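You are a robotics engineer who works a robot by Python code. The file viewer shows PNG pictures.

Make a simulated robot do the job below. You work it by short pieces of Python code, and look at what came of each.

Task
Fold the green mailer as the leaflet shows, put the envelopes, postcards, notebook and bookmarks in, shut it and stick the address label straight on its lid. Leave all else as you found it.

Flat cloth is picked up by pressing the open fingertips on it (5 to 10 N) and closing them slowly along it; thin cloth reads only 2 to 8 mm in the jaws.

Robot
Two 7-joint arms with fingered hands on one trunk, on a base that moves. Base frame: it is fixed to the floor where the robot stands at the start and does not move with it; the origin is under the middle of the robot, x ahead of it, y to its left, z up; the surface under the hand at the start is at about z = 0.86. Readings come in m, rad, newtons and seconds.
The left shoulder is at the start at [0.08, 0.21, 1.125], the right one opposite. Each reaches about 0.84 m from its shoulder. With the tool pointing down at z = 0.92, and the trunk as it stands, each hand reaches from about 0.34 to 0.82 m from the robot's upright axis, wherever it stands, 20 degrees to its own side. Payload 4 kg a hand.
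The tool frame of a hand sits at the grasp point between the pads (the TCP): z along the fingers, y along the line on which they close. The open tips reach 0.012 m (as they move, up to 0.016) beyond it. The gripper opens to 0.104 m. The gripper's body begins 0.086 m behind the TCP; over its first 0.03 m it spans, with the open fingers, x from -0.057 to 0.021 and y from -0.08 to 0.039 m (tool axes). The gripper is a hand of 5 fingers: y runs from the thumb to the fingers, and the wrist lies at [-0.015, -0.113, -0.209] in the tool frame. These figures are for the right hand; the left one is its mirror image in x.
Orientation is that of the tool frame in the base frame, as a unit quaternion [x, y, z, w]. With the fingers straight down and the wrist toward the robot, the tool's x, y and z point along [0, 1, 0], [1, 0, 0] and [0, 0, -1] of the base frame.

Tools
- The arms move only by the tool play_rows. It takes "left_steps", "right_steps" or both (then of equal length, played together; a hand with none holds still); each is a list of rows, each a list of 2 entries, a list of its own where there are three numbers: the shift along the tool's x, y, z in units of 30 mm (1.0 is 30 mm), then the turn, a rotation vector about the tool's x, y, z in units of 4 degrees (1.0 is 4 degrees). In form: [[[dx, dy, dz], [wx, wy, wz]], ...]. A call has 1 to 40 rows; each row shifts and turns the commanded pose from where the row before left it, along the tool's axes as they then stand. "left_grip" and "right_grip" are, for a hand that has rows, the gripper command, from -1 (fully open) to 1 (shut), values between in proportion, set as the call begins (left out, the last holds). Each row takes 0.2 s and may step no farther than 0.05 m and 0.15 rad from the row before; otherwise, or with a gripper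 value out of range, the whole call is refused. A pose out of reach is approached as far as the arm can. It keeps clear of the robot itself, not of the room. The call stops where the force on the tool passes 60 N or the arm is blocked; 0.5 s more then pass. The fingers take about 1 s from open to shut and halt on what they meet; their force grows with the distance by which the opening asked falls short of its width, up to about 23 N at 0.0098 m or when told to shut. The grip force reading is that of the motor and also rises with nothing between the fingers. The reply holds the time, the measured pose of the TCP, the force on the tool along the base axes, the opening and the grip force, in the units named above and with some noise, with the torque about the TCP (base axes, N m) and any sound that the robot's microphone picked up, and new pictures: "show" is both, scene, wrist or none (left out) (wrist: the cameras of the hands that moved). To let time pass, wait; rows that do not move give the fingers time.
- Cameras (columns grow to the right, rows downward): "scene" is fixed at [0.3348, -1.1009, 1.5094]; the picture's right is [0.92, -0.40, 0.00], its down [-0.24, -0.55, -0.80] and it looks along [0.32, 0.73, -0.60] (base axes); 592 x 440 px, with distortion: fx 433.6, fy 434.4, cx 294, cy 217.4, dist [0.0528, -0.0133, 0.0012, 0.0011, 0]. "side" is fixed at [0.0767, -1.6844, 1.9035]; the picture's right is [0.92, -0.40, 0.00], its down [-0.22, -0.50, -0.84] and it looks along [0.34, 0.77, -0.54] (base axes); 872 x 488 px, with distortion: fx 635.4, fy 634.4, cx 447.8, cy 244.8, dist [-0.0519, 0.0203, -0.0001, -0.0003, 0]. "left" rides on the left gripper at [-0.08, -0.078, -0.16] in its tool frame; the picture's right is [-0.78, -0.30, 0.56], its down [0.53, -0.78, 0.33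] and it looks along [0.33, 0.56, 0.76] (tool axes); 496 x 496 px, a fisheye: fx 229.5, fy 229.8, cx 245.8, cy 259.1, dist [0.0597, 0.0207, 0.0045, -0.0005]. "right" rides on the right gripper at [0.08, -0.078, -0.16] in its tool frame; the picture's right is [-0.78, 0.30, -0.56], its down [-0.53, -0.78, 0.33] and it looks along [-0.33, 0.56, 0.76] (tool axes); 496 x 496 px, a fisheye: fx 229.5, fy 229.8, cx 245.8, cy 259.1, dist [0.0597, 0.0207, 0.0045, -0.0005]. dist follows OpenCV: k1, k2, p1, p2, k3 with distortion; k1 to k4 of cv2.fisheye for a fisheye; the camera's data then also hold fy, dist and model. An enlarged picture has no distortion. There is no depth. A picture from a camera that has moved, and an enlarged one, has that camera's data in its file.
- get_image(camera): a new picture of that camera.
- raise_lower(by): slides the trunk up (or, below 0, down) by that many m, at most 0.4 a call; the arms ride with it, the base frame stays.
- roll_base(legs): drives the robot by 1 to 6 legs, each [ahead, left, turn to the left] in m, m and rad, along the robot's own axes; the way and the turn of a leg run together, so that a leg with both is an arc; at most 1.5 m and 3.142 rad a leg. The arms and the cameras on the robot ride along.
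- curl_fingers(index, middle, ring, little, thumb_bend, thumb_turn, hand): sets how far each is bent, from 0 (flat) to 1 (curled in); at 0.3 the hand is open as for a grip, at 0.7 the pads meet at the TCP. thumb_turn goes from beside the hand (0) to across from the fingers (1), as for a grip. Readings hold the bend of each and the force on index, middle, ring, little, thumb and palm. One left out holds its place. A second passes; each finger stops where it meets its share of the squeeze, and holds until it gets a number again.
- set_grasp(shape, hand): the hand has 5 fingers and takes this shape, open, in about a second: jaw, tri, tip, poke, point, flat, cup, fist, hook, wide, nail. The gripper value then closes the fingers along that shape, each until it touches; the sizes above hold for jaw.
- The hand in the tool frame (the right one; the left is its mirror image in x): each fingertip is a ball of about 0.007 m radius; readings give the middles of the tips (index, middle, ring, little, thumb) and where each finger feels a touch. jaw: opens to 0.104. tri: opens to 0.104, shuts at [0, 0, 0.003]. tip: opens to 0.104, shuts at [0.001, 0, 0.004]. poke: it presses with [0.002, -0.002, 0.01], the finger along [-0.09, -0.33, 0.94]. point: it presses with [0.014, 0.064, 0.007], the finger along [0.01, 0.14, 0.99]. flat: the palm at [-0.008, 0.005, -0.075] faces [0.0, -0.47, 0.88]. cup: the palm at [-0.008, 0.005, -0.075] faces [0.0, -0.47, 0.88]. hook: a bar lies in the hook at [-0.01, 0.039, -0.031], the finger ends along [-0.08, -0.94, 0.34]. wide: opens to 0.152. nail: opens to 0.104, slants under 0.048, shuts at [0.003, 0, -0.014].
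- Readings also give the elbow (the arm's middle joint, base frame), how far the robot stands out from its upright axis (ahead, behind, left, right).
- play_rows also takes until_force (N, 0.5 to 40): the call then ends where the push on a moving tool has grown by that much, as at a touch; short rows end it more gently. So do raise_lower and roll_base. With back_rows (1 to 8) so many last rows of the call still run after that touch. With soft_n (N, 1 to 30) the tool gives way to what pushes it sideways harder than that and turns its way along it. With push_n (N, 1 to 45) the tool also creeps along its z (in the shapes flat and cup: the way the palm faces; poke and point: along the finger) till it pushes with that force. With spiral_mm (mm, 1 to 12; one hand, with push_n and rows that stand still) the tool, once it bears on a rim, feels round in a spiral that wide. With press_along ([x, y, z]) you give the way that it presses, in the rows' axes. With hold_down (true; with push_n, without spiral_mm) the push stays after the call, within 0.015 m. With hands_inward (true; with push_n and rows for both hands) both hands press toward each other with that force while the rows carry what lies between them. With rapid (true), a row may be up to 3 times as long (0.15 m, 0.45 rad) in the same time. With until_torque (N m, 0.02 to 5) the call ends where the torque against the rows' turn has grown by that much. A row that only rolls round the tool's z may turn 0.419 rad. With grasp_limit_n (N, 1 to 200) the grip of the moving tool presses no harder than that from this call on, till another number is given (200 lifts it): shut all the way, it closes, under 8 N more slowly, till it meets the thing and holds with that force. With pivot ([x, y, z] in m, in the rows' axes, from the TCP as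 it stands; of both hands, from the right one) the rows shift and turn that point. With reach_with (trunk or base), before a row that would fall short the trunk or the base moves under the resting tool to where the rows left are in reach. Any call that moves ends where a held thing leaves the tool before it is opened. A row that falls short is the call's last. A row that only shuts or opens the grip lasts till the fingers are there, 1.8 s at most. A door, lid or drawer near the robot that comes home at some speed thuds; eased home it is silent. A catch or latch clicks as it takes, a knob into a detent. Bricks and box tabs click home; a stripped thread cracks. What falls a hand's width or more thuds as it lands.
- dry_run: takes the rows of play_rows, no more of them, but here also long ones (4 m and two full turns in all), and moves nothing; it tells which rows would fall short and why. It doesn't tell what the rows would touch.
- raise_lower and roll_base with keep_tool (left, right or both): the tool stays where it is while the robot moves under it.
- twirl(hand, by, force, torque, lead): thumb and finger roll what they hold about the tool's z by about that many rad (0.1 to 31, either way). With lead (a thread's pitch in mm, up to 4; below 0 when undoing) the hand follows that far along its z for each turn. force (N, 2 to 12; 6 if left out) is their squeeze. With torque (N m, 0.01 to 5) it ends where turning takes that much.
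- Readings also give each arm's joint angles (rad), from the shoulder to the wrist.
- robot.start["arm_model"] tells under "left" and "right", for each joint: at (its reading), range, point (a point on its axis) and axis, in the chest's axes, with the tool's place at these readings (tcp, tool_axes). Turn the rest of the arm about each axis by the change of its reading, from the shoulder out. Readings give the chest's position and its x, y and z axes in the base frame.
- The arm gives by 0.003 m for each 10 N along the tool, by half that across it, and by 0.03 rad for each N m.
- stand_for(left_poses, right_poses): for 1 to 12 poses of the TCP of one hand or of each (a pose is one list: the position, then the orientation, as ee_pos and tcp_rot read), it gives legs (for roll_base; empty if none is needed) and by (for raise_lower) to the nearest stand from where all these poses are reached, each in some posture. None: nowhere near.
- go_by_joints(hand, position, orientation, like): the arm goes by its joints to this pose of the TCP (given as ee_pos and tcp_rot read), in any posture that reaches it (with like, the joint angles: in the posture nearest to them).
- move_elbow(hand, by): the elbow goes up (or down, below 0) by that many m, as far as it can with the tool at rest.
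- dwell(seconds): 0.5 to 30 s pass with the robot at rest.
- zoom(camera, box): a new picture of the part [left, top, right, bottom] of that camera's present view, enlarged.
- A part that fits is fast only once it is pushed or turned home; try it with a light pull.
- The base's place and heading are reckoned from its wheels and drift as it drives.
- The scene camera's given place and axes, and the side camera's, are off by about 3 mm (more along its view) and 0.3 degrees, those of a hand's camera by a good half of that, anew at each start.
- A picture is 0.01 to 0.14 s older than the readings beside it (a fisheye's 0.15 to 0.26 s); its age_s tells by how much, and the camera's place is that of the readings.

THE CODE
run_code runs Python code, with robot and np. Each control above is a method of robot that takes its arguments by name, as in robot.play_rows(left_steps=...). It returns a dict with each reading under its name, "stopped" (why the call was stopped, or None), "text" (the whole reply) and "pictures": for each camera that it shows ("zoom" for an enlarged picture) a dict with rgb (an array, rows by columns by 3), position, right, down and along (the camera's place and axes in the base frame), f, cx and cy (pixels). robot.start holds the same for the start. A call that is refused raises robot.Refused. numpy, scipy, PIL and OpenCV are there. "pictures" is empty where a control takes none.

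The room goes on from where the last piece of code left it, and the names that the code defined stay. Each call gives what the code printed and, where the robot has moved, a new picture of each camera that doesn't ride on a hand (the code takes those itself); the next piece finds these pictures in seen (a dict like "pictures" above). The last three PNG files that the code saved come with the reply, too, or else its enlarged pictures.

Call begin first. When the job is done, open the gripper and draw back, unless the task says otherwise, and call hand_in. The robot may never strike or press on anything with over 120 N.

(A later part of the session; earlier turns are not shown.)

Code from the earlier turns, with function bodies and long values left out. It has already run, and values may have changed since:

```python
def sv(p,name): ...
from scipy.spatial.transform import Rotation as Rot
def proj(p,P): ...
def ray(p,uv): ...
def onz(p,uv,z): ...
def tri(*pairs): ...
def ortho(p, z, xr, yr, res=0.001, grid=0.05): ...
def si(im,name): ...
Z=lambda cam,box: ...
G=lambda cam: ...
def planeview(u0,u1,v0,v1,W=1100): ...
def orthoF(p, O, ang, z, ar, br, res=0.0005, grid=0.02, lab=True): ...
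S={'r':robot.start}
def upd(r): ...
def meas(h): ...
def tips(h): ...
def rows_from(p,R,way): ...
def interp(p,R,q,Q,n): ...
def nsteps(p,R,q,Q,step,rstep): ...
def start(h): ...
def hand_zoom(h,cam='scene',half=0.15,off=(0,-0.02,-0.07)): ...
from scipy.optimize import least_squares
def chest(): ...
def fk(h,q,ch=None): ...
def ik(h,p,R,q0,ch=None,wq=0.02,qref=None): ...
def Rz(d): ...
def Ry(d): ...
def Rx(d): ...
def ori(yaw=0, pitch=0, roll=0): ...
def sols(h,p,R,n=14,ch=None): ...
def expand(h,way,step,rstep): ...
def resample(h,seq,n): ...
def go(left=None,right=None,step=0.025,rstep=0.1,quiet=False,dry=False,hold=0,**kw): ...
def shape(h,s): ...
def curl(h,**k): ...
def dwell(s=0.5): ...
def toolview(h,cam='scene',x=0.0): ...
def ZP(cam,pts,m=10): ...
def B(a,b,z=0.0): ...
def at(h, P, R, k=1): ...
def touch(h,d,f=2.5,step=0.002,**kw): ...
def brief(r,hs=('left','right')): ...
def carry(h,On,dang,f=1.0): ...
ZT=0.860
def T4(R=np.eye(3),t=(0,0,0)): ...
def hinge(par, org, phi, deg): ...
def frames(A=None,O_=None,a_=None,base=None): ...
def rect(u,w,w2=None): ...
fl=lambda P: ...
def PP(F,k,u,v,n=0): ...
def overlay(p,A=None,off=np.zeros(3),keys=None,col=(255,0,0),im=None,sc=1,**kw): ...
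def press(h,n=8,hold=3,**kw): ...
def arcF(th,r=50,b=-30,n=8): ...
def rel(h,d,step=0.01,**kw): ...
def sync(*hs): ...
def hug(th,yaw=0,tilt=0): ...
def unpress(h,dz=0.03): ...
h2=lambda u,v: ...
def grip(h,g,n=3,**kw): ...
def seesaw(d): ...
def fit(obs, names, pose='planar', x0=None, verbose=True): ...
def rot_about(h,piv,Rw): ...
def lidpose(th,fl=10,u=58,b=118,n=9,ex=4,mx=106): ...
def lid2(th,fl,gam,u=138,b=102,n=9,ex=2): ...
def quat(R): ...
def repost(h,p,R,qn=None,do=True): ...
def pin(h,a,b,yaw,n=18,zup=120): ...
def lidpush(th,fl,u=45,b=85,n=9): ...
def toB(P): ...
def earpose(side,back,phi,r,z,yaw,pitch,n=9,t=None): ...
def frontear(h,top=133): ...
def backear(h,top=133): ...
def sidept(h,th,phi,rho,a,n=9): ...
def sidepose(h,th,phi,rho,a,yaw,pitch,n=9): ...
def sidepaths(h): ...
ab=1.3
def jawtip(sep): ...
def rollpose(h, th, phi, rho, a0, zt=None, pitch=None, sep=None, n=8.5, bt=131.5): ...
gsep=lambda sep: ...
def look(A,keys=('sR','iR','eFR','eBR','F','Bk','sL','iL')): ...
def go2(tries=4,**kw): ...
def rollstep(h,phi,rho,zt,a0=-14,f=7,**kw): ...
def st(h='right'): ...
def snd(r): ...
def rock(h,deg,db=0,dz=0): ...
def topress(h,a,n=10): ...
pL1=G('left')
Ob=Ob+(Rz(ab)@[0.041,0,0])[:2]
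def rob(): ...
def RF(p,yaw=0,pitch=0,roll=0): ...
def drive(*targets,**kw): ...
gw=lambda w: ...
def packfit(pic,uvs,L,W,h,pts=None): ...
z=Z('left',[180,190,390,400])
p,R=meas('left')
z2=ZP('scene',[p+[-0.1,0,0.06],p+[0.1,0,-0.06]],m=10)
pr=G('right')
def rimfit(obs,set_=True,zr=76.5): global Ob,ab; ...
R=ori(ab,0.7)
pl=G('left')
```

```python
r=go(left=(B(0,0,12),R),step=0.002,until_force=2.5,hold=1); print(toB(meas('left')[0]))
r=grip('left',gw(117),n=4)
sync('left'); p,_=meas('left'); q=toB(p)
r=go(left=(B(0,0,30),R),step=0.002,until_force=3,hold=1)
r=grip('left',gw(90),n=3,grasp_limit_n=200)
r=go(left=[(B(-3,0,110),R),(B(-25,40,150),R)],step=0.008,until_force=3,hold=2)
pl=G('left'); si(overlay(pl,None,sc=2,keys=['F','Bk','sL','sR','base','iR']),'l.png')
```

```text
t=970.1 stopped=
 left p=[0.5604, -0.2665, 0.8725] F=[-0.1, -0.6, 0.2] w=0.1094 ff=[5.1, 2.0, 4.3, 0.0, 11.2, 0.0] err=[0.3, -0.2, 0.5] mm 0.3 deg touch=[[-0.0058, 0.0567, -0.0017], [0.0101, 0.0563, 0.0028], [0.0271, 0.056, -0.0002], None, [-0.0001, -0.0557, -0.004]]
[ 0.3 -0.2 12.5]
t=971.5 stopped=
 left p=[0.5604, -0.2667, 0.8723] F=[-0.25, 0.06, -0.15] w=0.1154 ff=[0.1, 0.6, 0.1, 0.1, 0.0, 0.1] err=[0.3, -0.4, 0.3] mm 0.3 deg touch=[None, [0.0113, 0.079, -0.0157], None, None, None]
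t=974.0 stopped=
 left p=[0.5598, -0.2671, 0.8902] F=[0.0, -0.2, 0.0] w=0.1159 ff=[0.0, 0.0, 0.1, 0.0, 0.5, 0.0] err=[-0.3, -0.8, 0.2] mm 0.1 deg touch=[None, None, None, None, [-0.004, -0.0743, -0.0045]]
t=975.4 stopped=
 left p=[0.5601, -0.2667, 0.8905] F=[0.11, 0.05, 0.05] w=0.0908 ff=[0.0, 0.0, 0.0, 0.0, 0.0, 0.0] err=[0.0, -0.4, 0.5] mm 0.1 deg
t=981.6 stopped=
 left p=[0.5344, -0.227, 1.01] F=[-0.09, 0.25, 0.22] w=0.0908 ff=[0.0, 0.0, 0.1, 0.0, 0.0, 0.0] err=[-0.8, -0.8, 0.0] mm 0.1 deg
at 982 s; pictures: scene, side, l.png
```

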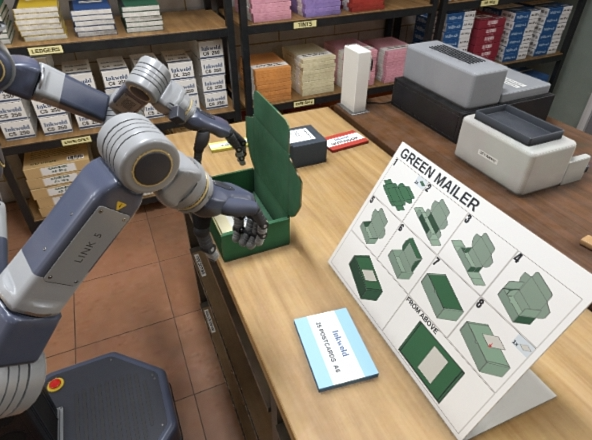

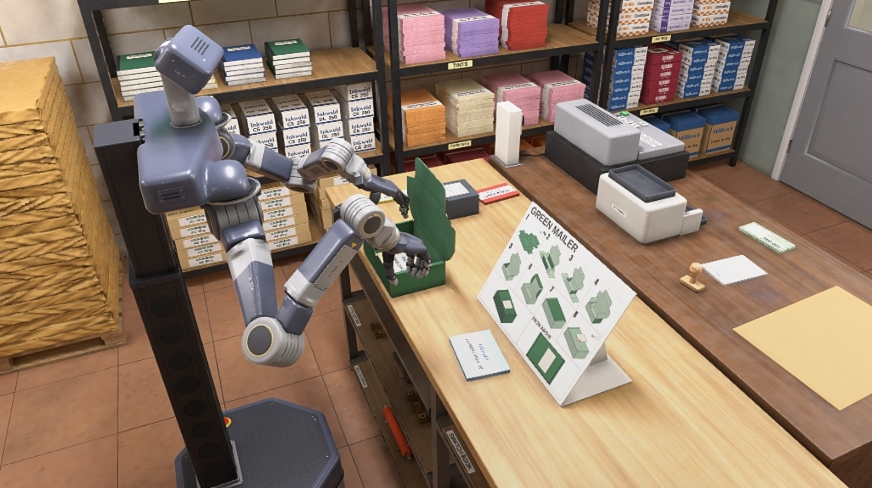

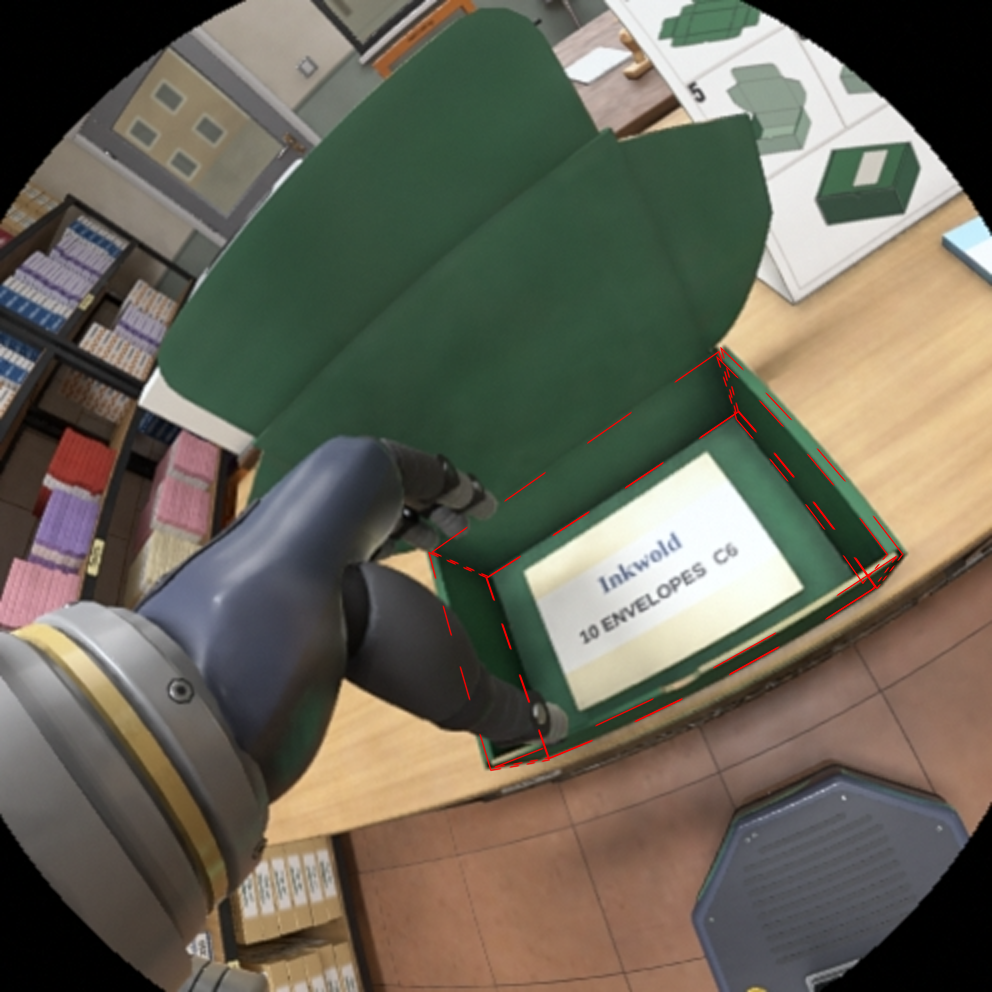

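```python
go(left=(np.array([0.50,0.10,1.05]),ori(-20,0)),quiet=True)
shape('right','wide'); RP=ori(-7.7,0.7); sync('right')
r=go(right=[(np.array([0.56,-0.70,1.02]),RP),(np.array([0.585,-0.72,0.93]),RP)],right_grip=gw(116),step=0.015,hold=3)
pr=G('right'); print(np.round(tips('right'),4),S['r']['right_joint angles'])
si(ortho(pr,0.8705,(0.50,0.72),(-0.80,-0.56),res=0.0003,grid=0.02),'o.png')
```

```text
t=990.5 stopped=
 right p=[0.5844, -0.7219, 0.9286] F=[0.34, -0.01, 0.06] w=0.1148 ff=[0.0, 0.1, 0.0, 0.1, 0.1, 0.0] err=[-0.6, -1.9, -1.4] mm 0.3 deg
[[ 0.6478 -0.724   0.9299]
 [ 0.6478 -0.7416  0.9278]
 [ 0.6454 -0.7569  0.933 ]
 [ 0.6415 -0.7733  0.9536]
 [ 0.5179 -0.7137  0.9287]] [1.262, 0.951, -1.044, 1.316, 0.867, -1.169, -0.091]
at 991 s; pictures: scene, side, o.png
```

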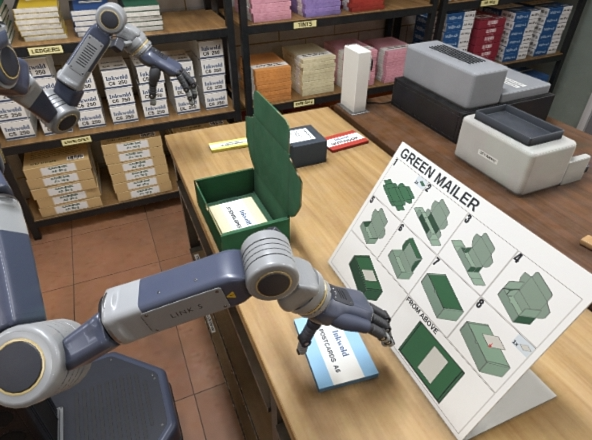

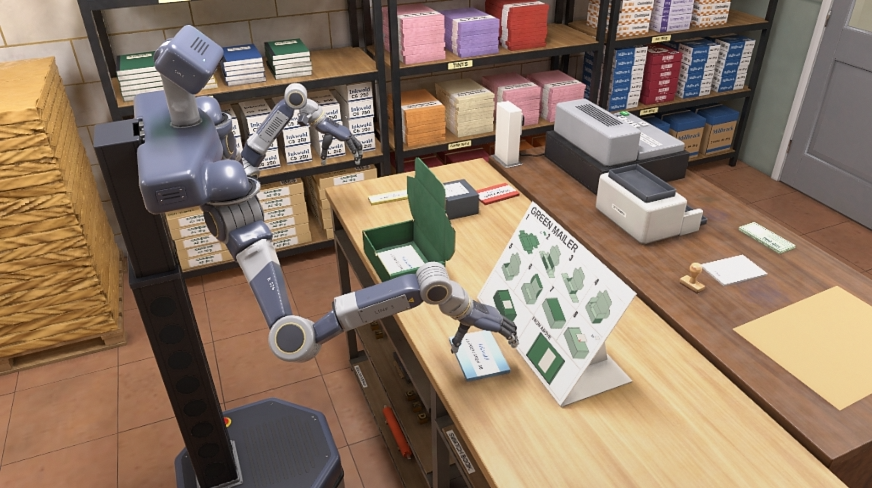

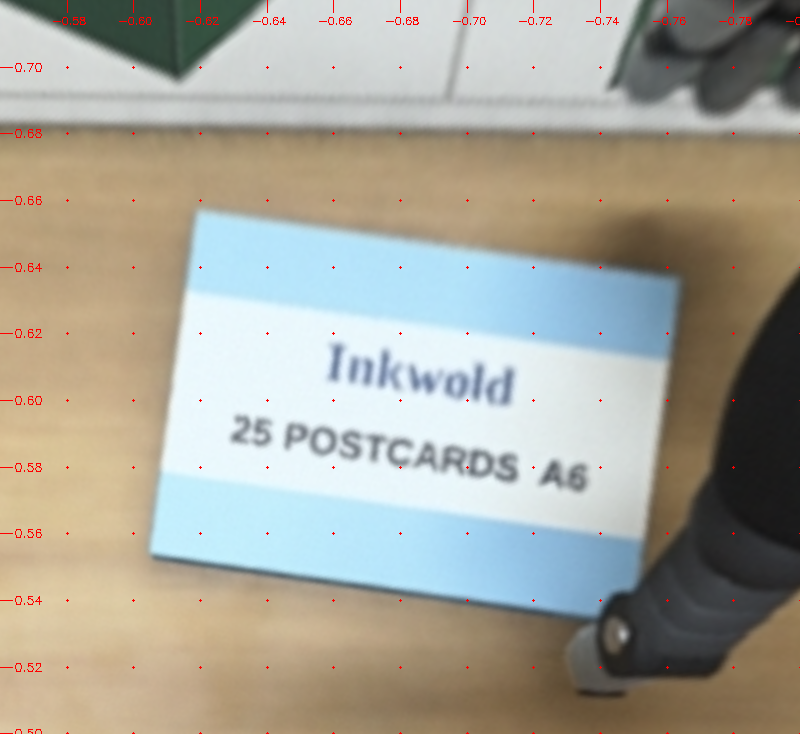

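```python
def pick(h,xy,R,wopen,wclose,gfun,lim=12,up=0.0015,z0=0.885):
    r=go(**{h:(np.array([xy[0],xy[1],z0]),R),h+'_grip':gfun(wopen)},step=0.006,hold=3,quiet=True,until_force=4)
    if r['stopped']: return r
    r=go(**{h:(np.array([xy[0],xy[1],0.862]),R)},step=0.0015,until_force=2,quiet=True); T=tips(h); print(np.round(T,4))
    if T[:,2].min()>0.872: print('too high'); return r
    sync(h); p,_=meas(h)
    r=go(**{h:(np.array([xy[0],xy[1],p[2]+up]),R)},step=0.002,hold=2,quiet=True)
    r=grip(h,gfun(wclose),n=6,grasp_limit_n=lim); print(np.round(tips(h),4))
    p,_=start(h); r=go(**{h:(p+[0,0,0.02],R)},step=0.003,hold=4); return r
r=pick('right',(0.5955,-0.684),ori(-7.8,0.7),115,80,gw)
p,R=meas('right'); z=ZP('right',[p+R@np.array(v) for v in ([0.08,0.07,0],[0.08,-0.07,0],[-0.08,-0.07,0],[-0.02,0.07,0])],m=8); sv(z,'z.png')
z2=ZP('scene',[p+[-0.1,0.05,0.06],p+[0.1,-0.05,-0.06]],m=20); sv(z2,'z2.png')
```

```text
t=997.1 stopped=stopped in row 15 (right hand): the force on the tool changed by as much as
 right p=[0.5956, -0.6854, 0.8679] F=[-0.7, 0.1, -0.1] w=0.1162 ff=[0.1, 0.2, 0.0, 0.1, 0.0, 0.0]
 stopped in row 15 (right hand): the force on the tool changed by as much as was asked; the commanded pose now lies on the row's line, as far along as the tool got
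[[ 0.659  -0.6875  0.8694]
 [ 0.659  -0.7051  0.8673]
 [ 0.6566 -0.7204  0.8725]
 [ 0.6507 -0.7363  0.8917]
 [ 0.5312 -0.6763  0.8687]]
t=999.7 stopped=
 right p=[0.5967, -0.6849, 0.8713] F=[-0.12, -0.07, 2.62] w=0.0961 ff=[9.2, 4.2, 1.5, 0.0, 13.7, 0.0] err=[1.2, -0.9, 1.9] mm 0.5 deg touch=[[0.0052, 0.0512, 0.0004], [-0.0112, 0.0502, 0.0048], [-0.0276, 0.0499, 0.0009], None, [0.001, -0.054, -0.0013]]
[[ 0.6535 -0.6861  0.8697]
 [ 0.6512 -0.7038  0.8686]
 [ 0.6475 -0.7196  0.8724]
 [ 0.6392 -0.7342  0.888 ]
 [ 0.5368 -0.6763  0.8693]]
t=1002.0 stopped=
 right p=[0.5947, -0.6848, 0.8891] F=[0.15, -0.11, -1.31] w=0.0988 ff=[8.2, 4.4, 1.5, 0.0, 13.6, 0.1] err=[-0.8, -0.8, -0.3] mm 0.3 deg touch=[[0.0057, 0.0511, 0.0016], [-0.0113, 0.0512, 0.0039], [-0.0282, 0.0513, 0.0007], None, [0.0012, -0.0538, 0.0006]]
at 1002 s; pictures: scene, side, z.png, z2.png
```

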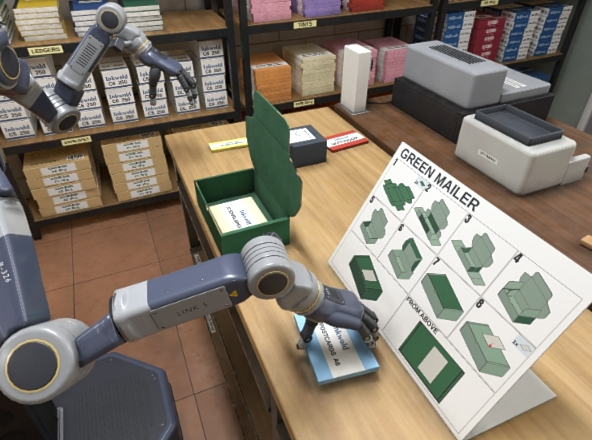

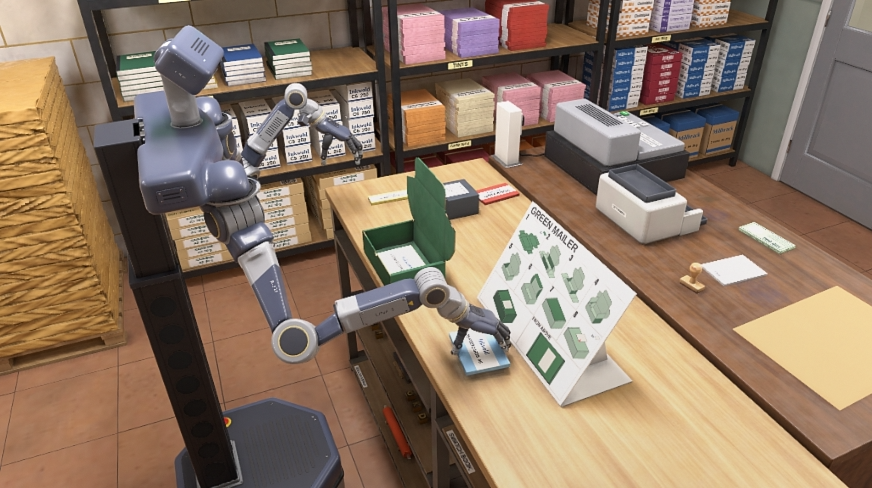

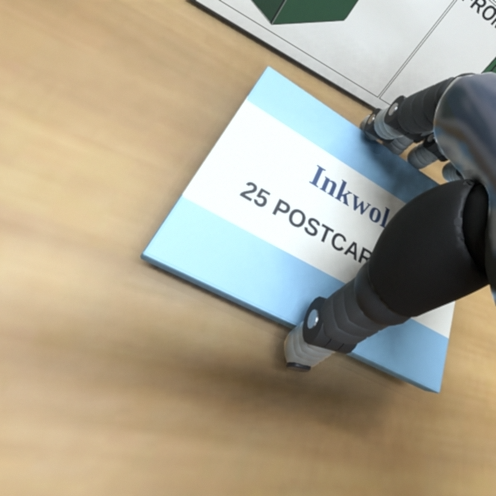

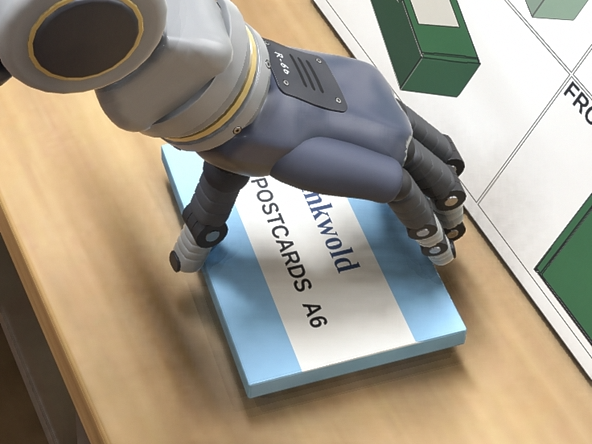

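```python
R=ori(ab,0.7); p,R0_=start('right')
r=go(right=[(p+[-0.02,0,0.05],R0_),(B(-15,-330,115),R),(B(-12,-120,115),R),(B(-6,0,110),R),(B(-1,0,95),R)],step=0.012,rstep=0.06,hold=1)
if not r['stopped']:
    r=go(right=(B(-1,0,42),R),step=0.004,until_force=3,hold=1)
pr=G('right'); si(overlay(pr,None,sc=2,keys=['F','Bk','sL','sR','base','iL']),'r.png')
```

```text
t=1012.7 stopped=
 right p=[0.5606, -0.2659, 0.9546] F=[-0.6, -0.9, -0.6] w=0.1015 ff=[6.4, 5.5, 1.9, 0.0, 13.3, 0.0] err=[1.5, 0.4, -0.4] mm 0.3 deg touch=[[0.006, 0.0531, 0.0005], [-0.0104, 0.053, 0.0042], [-0.0283, 0.0519, 0.0005], None, [-0.0006, -0.0525, 0.0015]]
t=1016.2 stopped=
 right p=[0.5626, -0.2659, 0.9009] F=[-0.4, -0.5, -2.1] w=0.1005 ff=[6.1, 5.6, 1.9, 0.1, 12.7, 0.0] err=[3.5, 0.4, -1.1] mm 0.3 deg touch=[[0.0053, 0.0519, 0.0023], [-0.0113, 0.0517, 0.0027], [-0.0283, 0.052, 0.0011], None, [-0.0007, -0.0533, 0.0024]]
at 1016 s; pictures: scene, side, r.png
```

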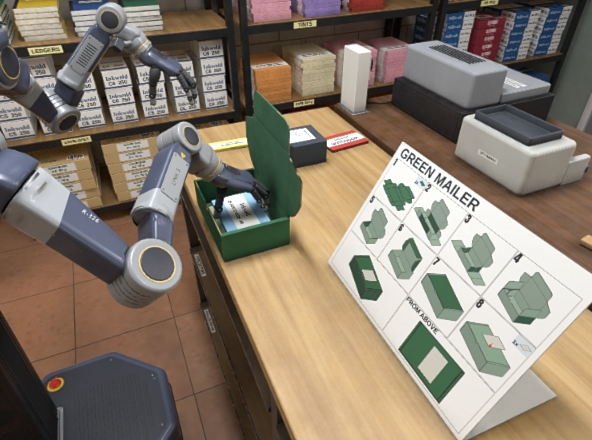

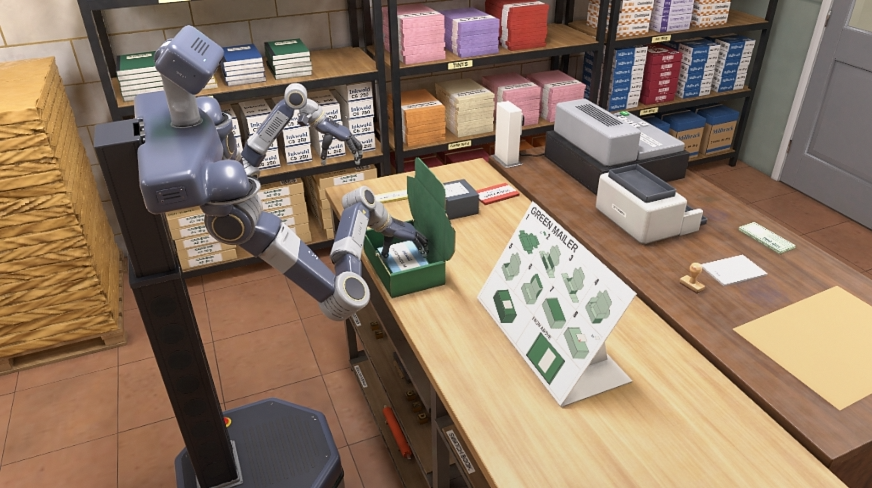

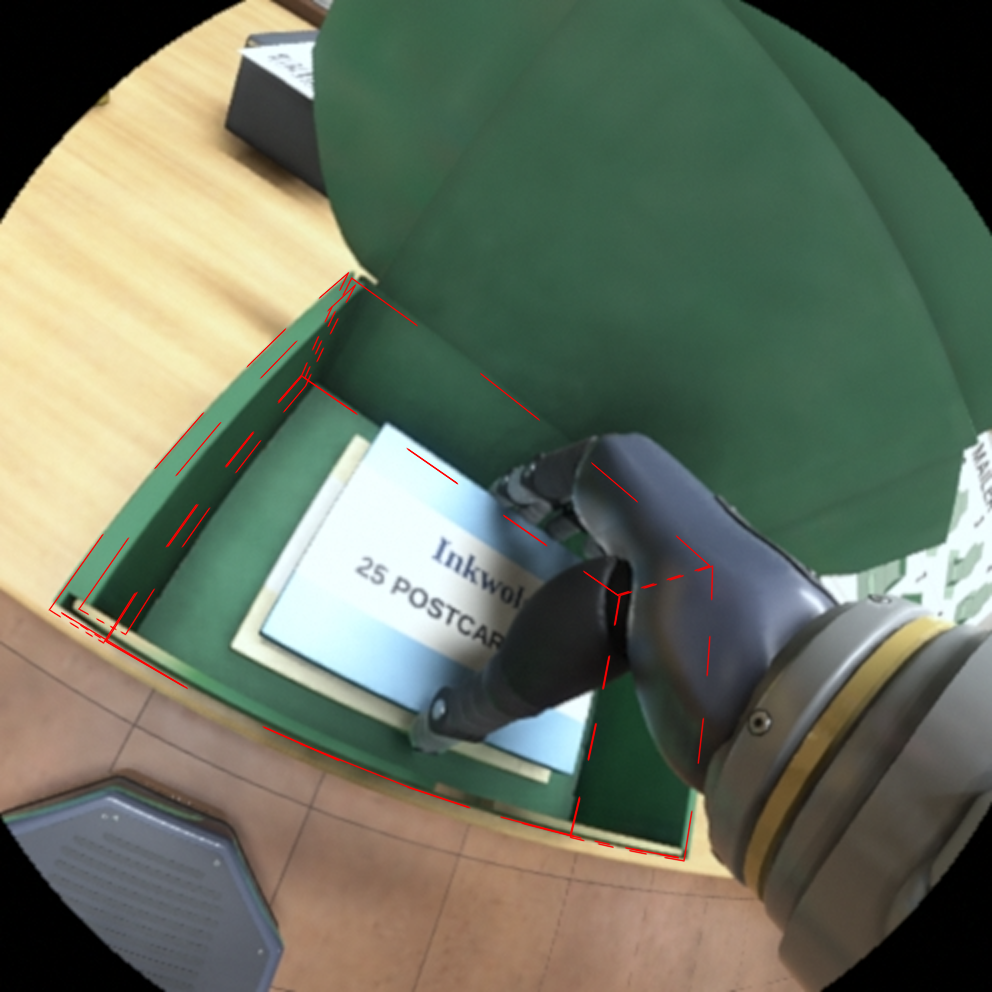

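```python
r=go(right=(B(-1,0,25),R),step=0.002,until_force=2.5,hold=1); print(toB(meas('right')[0]))
r=grip('right',gw(111),n=4)
sync('right')
r=go(right=(B(-1,0,45),R),step=0.002,until_force=3,hold=1)
r=grip('right',gw(80),n=3,grasp_limit_n=200)
r=go(right=[(B(-5,0,110),R),(B(-25,-40,150),R)],step=0.008,until_force=3,hold=2)
pr=G('right'); si(overlay(pr,None,sc=2,keys=['F','Bk','sL','sR','base','iL']),'r.png')
```

```text
t=1018.5 stopped=stopped in row 9 (right hand): the force on the tool changed by as much as 
 right p=[0.5624, -0.2666, 0.8903] F=[0.4, 0.0, -0.3] w=0.1009 ff=[6.1, 5.9, 1.5, 0.1, 13.0, 0.0] touch=[[0.0055, 0.0517, 0.0022], [-0.0112, 0.052, 0.0029], [-0.0283, 0.0517, 0.0025], None, [0.0008, -0.053, 0.0026]]
 stopped in row 9 (right hand): the force on the tool changed by as much as was asked; the commanded pose now lies on the row's line, as far along as the tool got
[ 2.3 -0.3 30.3]
t=1020.6 stopped=
 right p=[0.5625, -0.2665, 0.8903] F=[-0.02, 0.01, -0.15] w=0.1107 ff=[0.0, 0.0, 0.0, 0.0, 0.0, 0.0]
t=1022.6 stopped=
 right p=[0.5585, -0.2656, 0.9034] F=[0.0, 1.1, 0.4] w=0.1107 ff=[0.0, 0.0, 0.1, 0.0, 0.0, 0.1] err=[-0.6, 0.7, -1.6] mm 0.3 deg
t=1024.1 stopped=
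 right p=[0.5585, -0.2655, 0.9034] F=[0.05, -0.03, -0.01] w=0.0813 ff=[0.1, 0.0, 0.1, 0.1, 0.0, 0.0] err=[-0.6, 0.8, -1.6] mm 0.3 deg
t=1029.8 stopped=
 right p=[0.5341, -0.3062, 1.0078] F=[0.15, 0.28, 0.35] w=0.0814 ff=[0.0, 0.0, 0.0, 0.0, 0.0, 0.0] err=[-0.8, 0.0, -2.2] mm 0.4 deg
at 1030 s; pictures: scene, side, r.png
```

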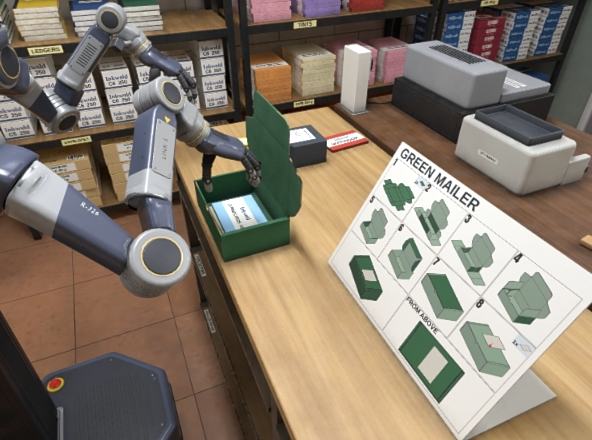

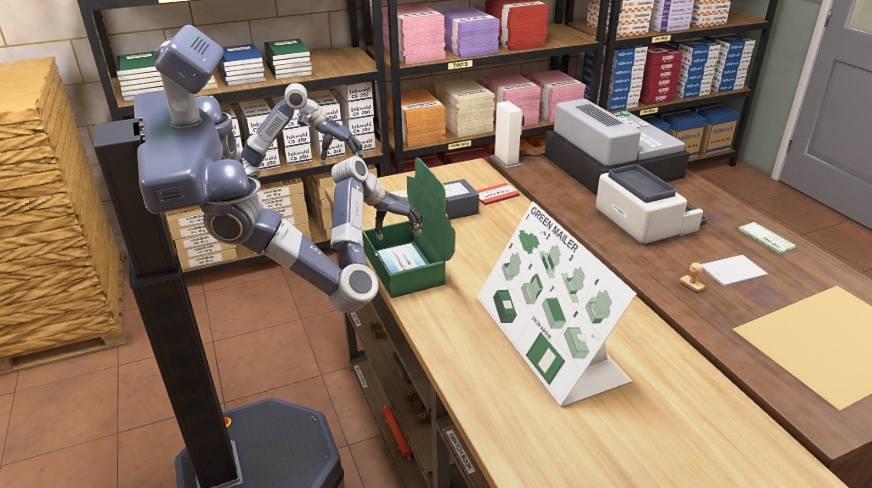

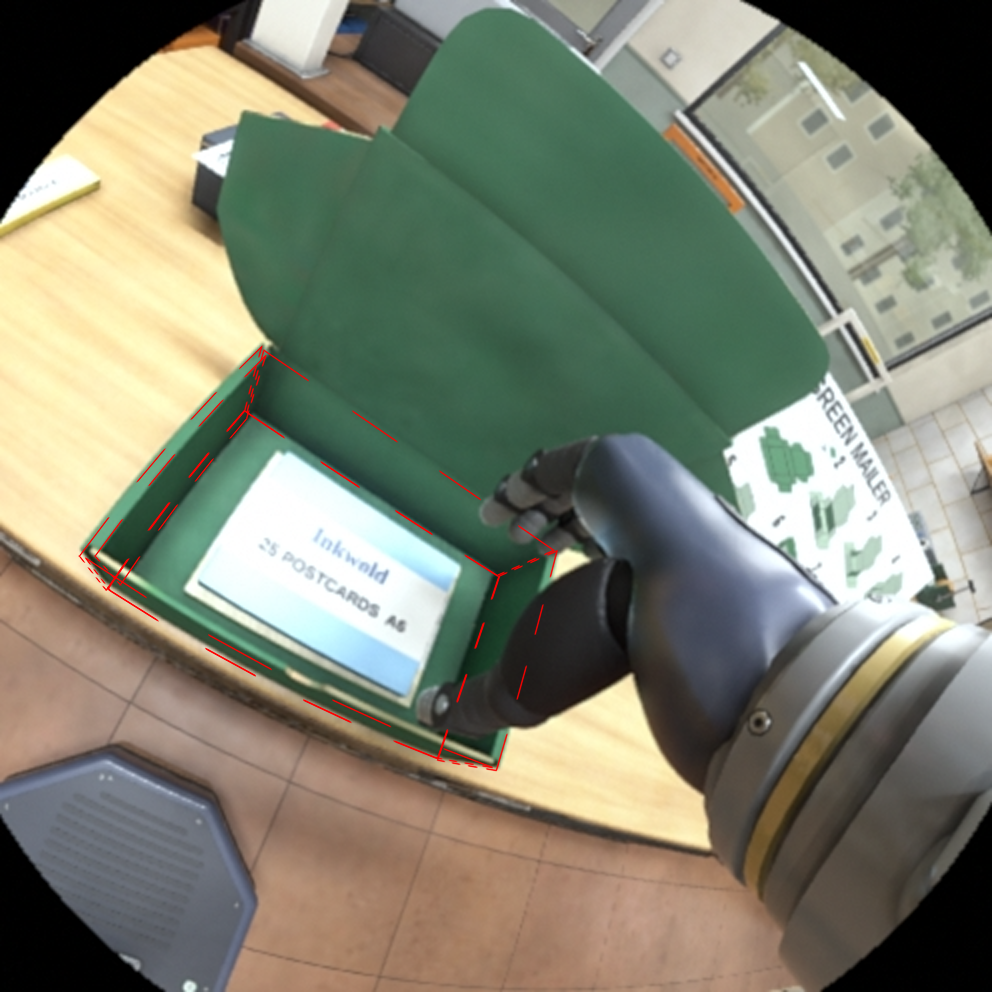

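```python
sc=seen['scene']
print(tri((pL1,h2(338,197)),(sc,(368,50))), tri((pL1,h2(284,264)),(sc,(343,49))))
print(np.round(onz(pL1,h2(405,365),0.86),3),np.round(onz(pL1,h2(465,315),0.86),3),np.round(onz(pL1,h2(400,400),0.86),3))
go(right=[(B(-60,-200,190),ori(10,0)),RF([0.40,-0.34,1.08],20)],left=RF([0.44,0.28,1.07],-15),hold=1)
shape('left','jaw'); print(S['r']['stands out'],S['r']['left_elbow'],S['r']['right_elbow'])
```

```text
(array([1.16098025, 0.1687507 , 1.0920668 ]), [0.0017615558298845662, 0.001761555829884944]) (array([1.11587436, 0.25597282, 1.08651793]), [0.009449822892491473, 0.00944982289249103])
[1.157 0.278 0.86 ] [1.154 0.163 0.86 ] [1.096 0.302 0.86 ]
t=1033.4 stopped=
 left p=[0.4818, 0.0476, 1.0706] F=[0.1, 0.5, 0.9] w=0.0908 ff=[0.1, 0.0, 0.0, 0.1, 0.1, 0.1] err=[1.3, -0.5, 0.6] mm 0.4 deg
 right p=[0.441, -0.5716, 1.0774] F=[0.3, 0.5, -0.4] w=0.0814 ff=[0.0, 0.0, 0.1, 0.0, 0.0, 0.0] err=[0.5, 0.3, -2.6] mm 0.0 deg
[0.514, 0.27, 0.505, 0.524] [0.2134, 0.2019, 1.0483] [0.1488, -0.6849, 1.0601]
at 1034 s; pictures: scene, side
```

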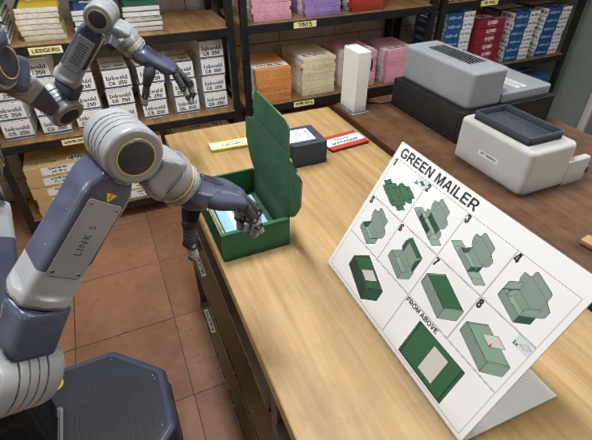

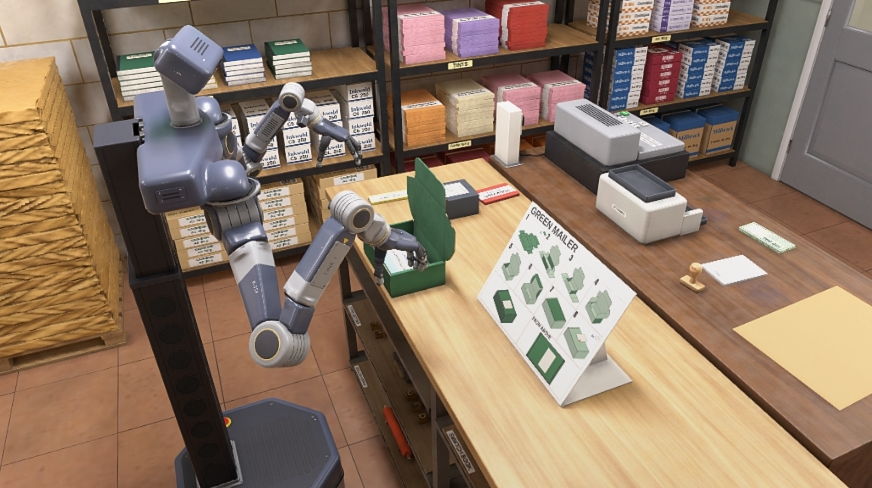

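```python
drive((0.05,0.25,-90),(0.12,0.66,-90),(0.60,0.66,-90))
print(S['r']['left_elbow'],S['r']['left_ee_pos'],S['r']['right_ee_pos'])
pl=G('left'); pr=G('right'); si(ortho(pl,0.8705,(0.45,1.25),(-0.15,0.45),res=0.0008),'o.png'); sv(pr,'r.png')
```

```text
drive [0.0535, 0.2516, -1.567] None []
drive [0.1183, 0.6492, -1.561] None []
drive [0.5944, 0.6593, -1.587] None []
[1.0266, 0.483, 1.0496] [0.8675, 0.2218, 1.0708] [0.2487, 0.2716, 1.0764]
at 1049 s; pictures: scene, side, o.png, r.png
```

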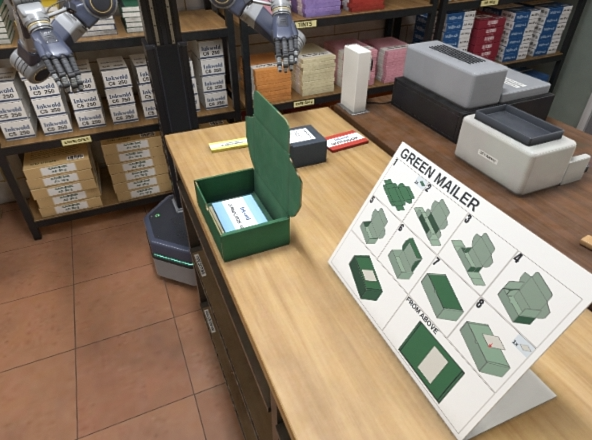

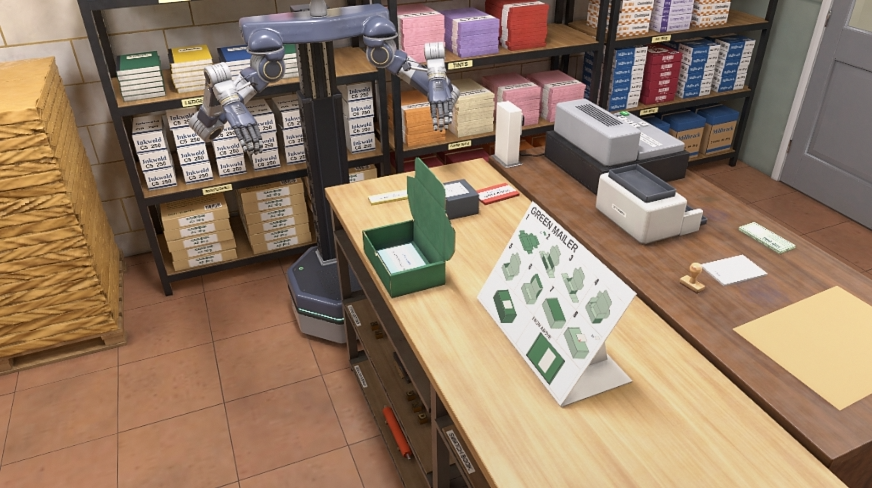

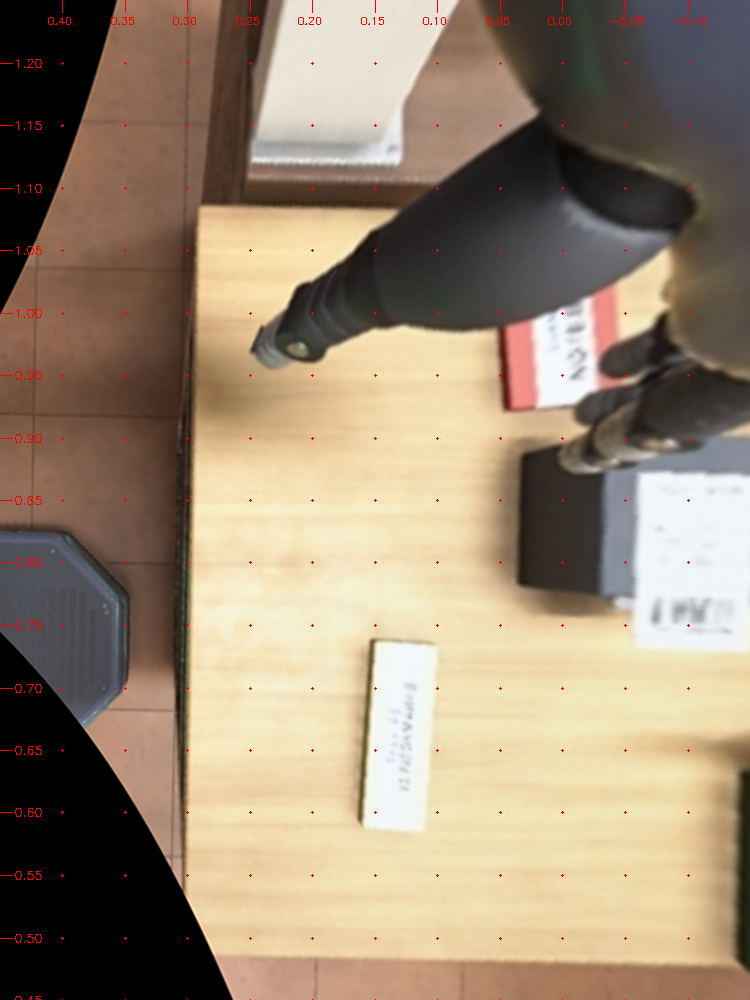

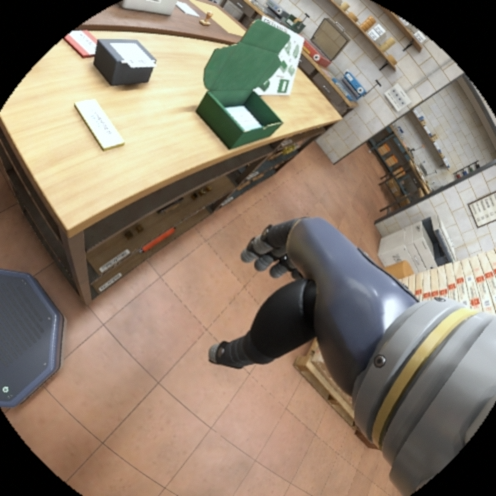

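```python
RN=ori(-86.7,1.2)
go(left=[(np.array([0.93,0.06,1.07]),RN),(np.array([0.985,0.005,1.02]),RN),(np.array([0.997,0.002,0.87]),RN)],dry=True)
r=go(left=[(np.array([0.93,0.06,1.07]),RN),(np.array([0.985,0.005,1.02]),RN)],step=0.015,hold=2,until_force=5)
print(r['left_elbow'],r['left_joint angles'])
pl=G('left'); si(ortho(pl,0.8705,(0.85,1.15),(-0.10,0.14),res=0.0004,grid=0.02),'o.png'); sv(pl,'l.png')
```

```text
every row is in reach
left fingertips at the last pose, as now bent (base frame): [[0.994, -0.057, 0.868], [1.011, -0.057, 0.867], [1.028, -0.057, 0.871], [1.043, -0.053, 0.89], [0.993, 0.06, 0.866]]
t=1062.9 stopped=
 left p=[0.9861, 0.0039, 1.0199] F=[0.16, 0.26, 0.22] w=0.0964 ff=[0.0, 0.1, 0.0, 0.0, 0.0, 0.0] err=[1.1, -1.1, -0.1] mm 0.2 deg
[1.0074, 0.3996, 1.1033] [0.812, 1.168, -0.836, 1.107, 0.789, -1.286, 0.059]
at 1063 s; pictures: scene, side, o.png, l.png
```

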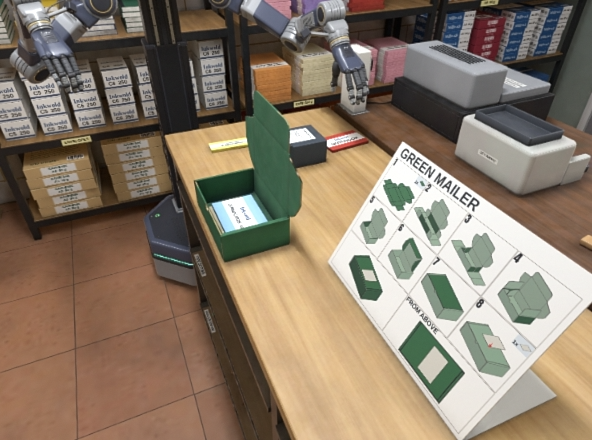

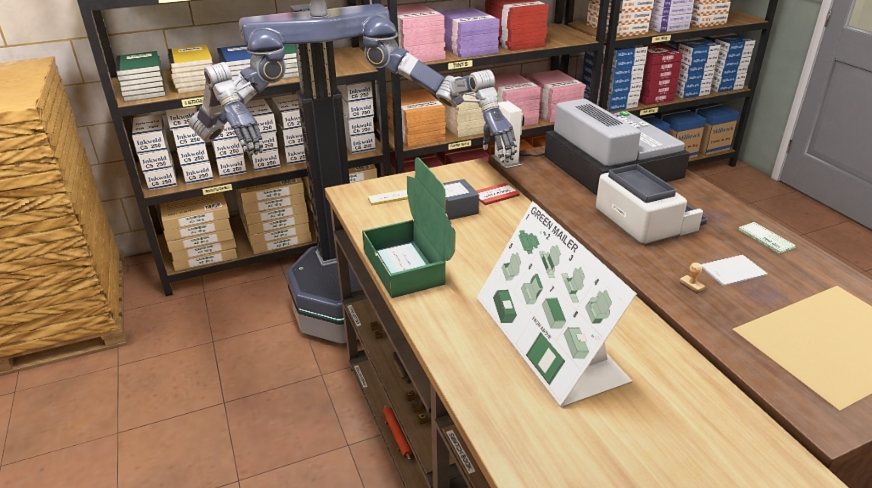

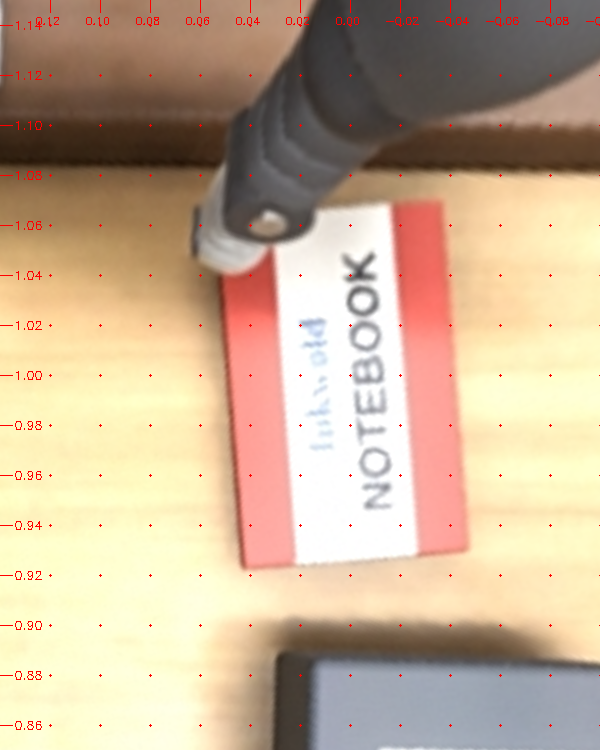

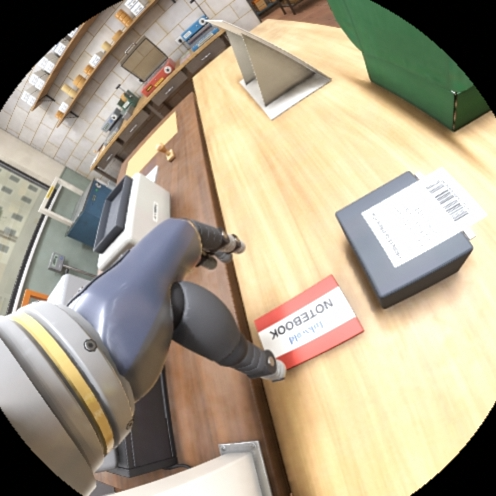

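```python
zL=Z('left',[340,150,496,306]); sv(zL,'z.png')
gj=lambda w: float(np.clip(1-2*w/104,-1,1))
RN=ori(-85.9,1.0)
r=go(left=(np.array([0.9955,0.003,0.92]),RN),step=0.01,hold=2,until_force=4,left_grip=-1); print(r['left_elbow'])
pl=G('left'); si(ortho(pl,0.8705,(0.90,1.10),(-0.08,0.08),res=0.0003,grid=0.02),'o.png'); sv(pl,'l.png')
```

```text
t=1070.1 stopped=
 left p=[0.9962, 0.0026, 0.918] F=[-0.21, 0.14, 0.13] w=0.0964 ff=[0.1, 0.0, 0.0, 0.2, 0.0, 0.1] err=[0.7, -0.4, -2.0] mm 0.3 deg
[0.9917, 0.4185, 1.0622]
at 1070 s; pictures: scene, side, z.png, o.png, l.png
```

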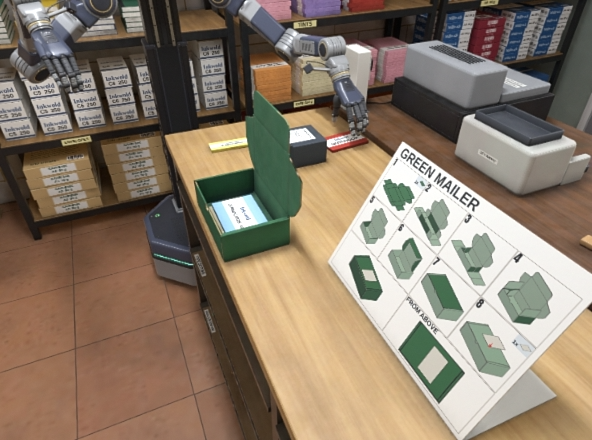

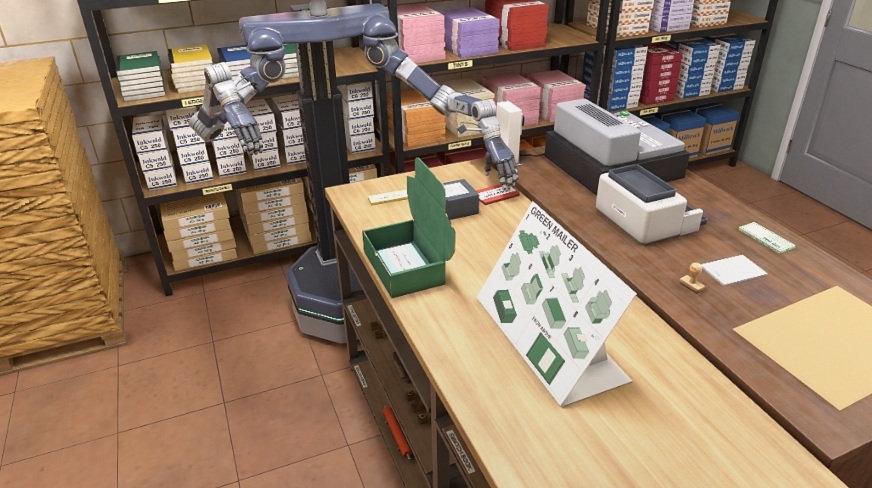

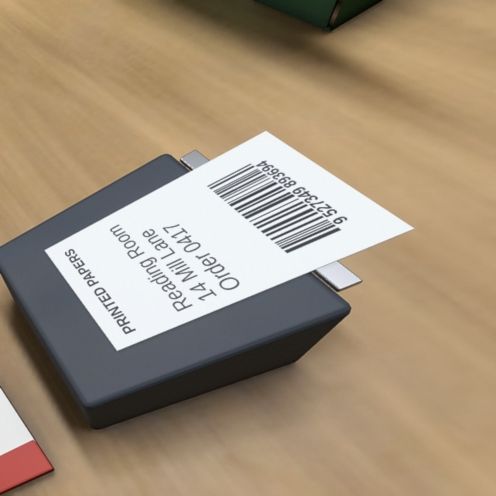

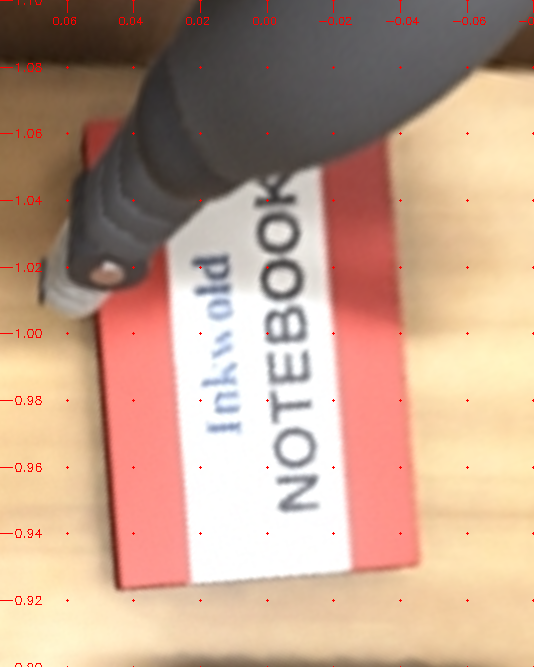

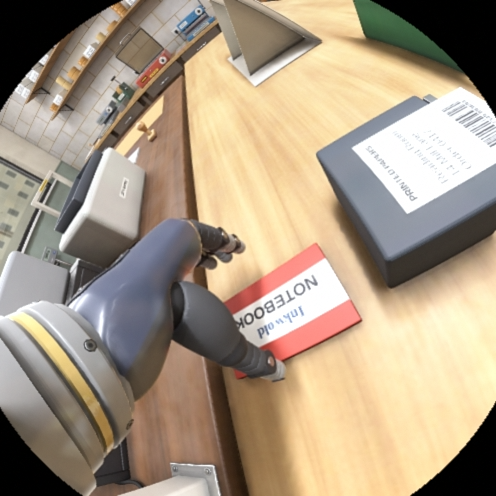

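```python
shape('left','wide'); grip('left',gw(104),n=4)
r=pick('left',(0.996,0.004),ori(-85.8,1.2),103,66,gw,up=0.0008)
p,R=meas('left'); z=ZP('left',[p+R@np.array(v) for v in ([-0.08,0.06,0],[-0.08,-0.06,0],[0.08,-0.06,0],[0.02,0.06,0])],m=8); sv(z,'z.png')
z2=ZP('scene',[p+[-0.1,0.05,0.06],p+[0.1,-0.05,-0.06]],m=10); sv(z2,'z2.png')
```

```text
t=1075.6 stopped=
 left p=[0.9953, 0.0029, 0.9187] F=[0.1, -0.08, 0.02] w=0.1045 ff=[0.0, 0.0, 0.0, 0.1, 0.0, 0.0] err=[-0.2, -0.1, -1.3] mm 0.3 deg
t=1080.9 stopped=stopped in row 13 (left hand): the force on the tool changed by as much as 
 left p=[0.9956, 0.004, 0.8712] F=[0.1, 0.9, 2.5] w=0.0950 ff=[0.8, 0.6, 0.0, 0.0, 3.3, 0.0] touch=[[-0.0057, 0.0471, 0.0007], [0.0108, 0.047, 0.0036], None, None, [0.0007, -0.0476, 0.0068]]
 stopped in row 13 (left hand): the force on the tool changed by as much as was asked; the commanded pose now lies on the row's line, as far along as the tool got
[[ 0.9937 -0.05    0.8686]
 [ 1.0116 -0.0484  0.8679]
 [ 1.027  -0.0508  0.8705]
 [ 1.0428 -0.0468  0.8905]
 [ 0.9918  0.0549  0.8656]]
t=1082.0 stopped=stopped in row 3 (left hand): the held thing left the tool; the commanded p
 left p=[0.9959, 0.003, 0.8707] F=[0.46, -0.51, 1.74] w=0.1033 ff=[0.1, 0.0, 0.1, 0.1, 0.0, 0.1]
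 stopped in row 3 (left hand): the held thing left the tool; the commanded pose is now the measured one
t=1083.6 stopped=
 left p=[0.9951, 0.0036, 0.8718] F=[-0.02, 0.5, 0.28] w=0.0875 ff=[5.2, 3.2, 2.2, 0.0, 11.9, 0.1] touch=[[-0.0063, 0.0451, 0.0021], [0.011, 0.044, 0.0043], [0.0278, 0.0436, 0.0015], None, [-0.0001, -0.0455, 0.002]]
[[ 0.9919 -0.0468  0.8682]
 [ 1.009  -0.0454  0.8683]
 [ 1.0266 -0.044   0.8722]
 [ 1.04   -0.0393  0.887 ]
 [ 0.9914  0.0547  0.8675]]
t=1086.7 stopped=
 left p=[0.9959, 0.0032, 0.8918] F=[-0.07, 0.02, -1.06] w=0.0872 ff=[5.3, 3.9, 2.1, 0.0, 11.1, 0.0] err=[0.8, -0.4, 0.0] mm 0.5 deg touch=[[-0.006, 0.0447, 0.0019], [0.0103, 0.0453, 0.0044], [0.0273, 0.0435, 0.0002], None, [0.0003, -0.0448, 0.001]]
at 1087 s; pictures: scene, side, z.png, z2.png
```

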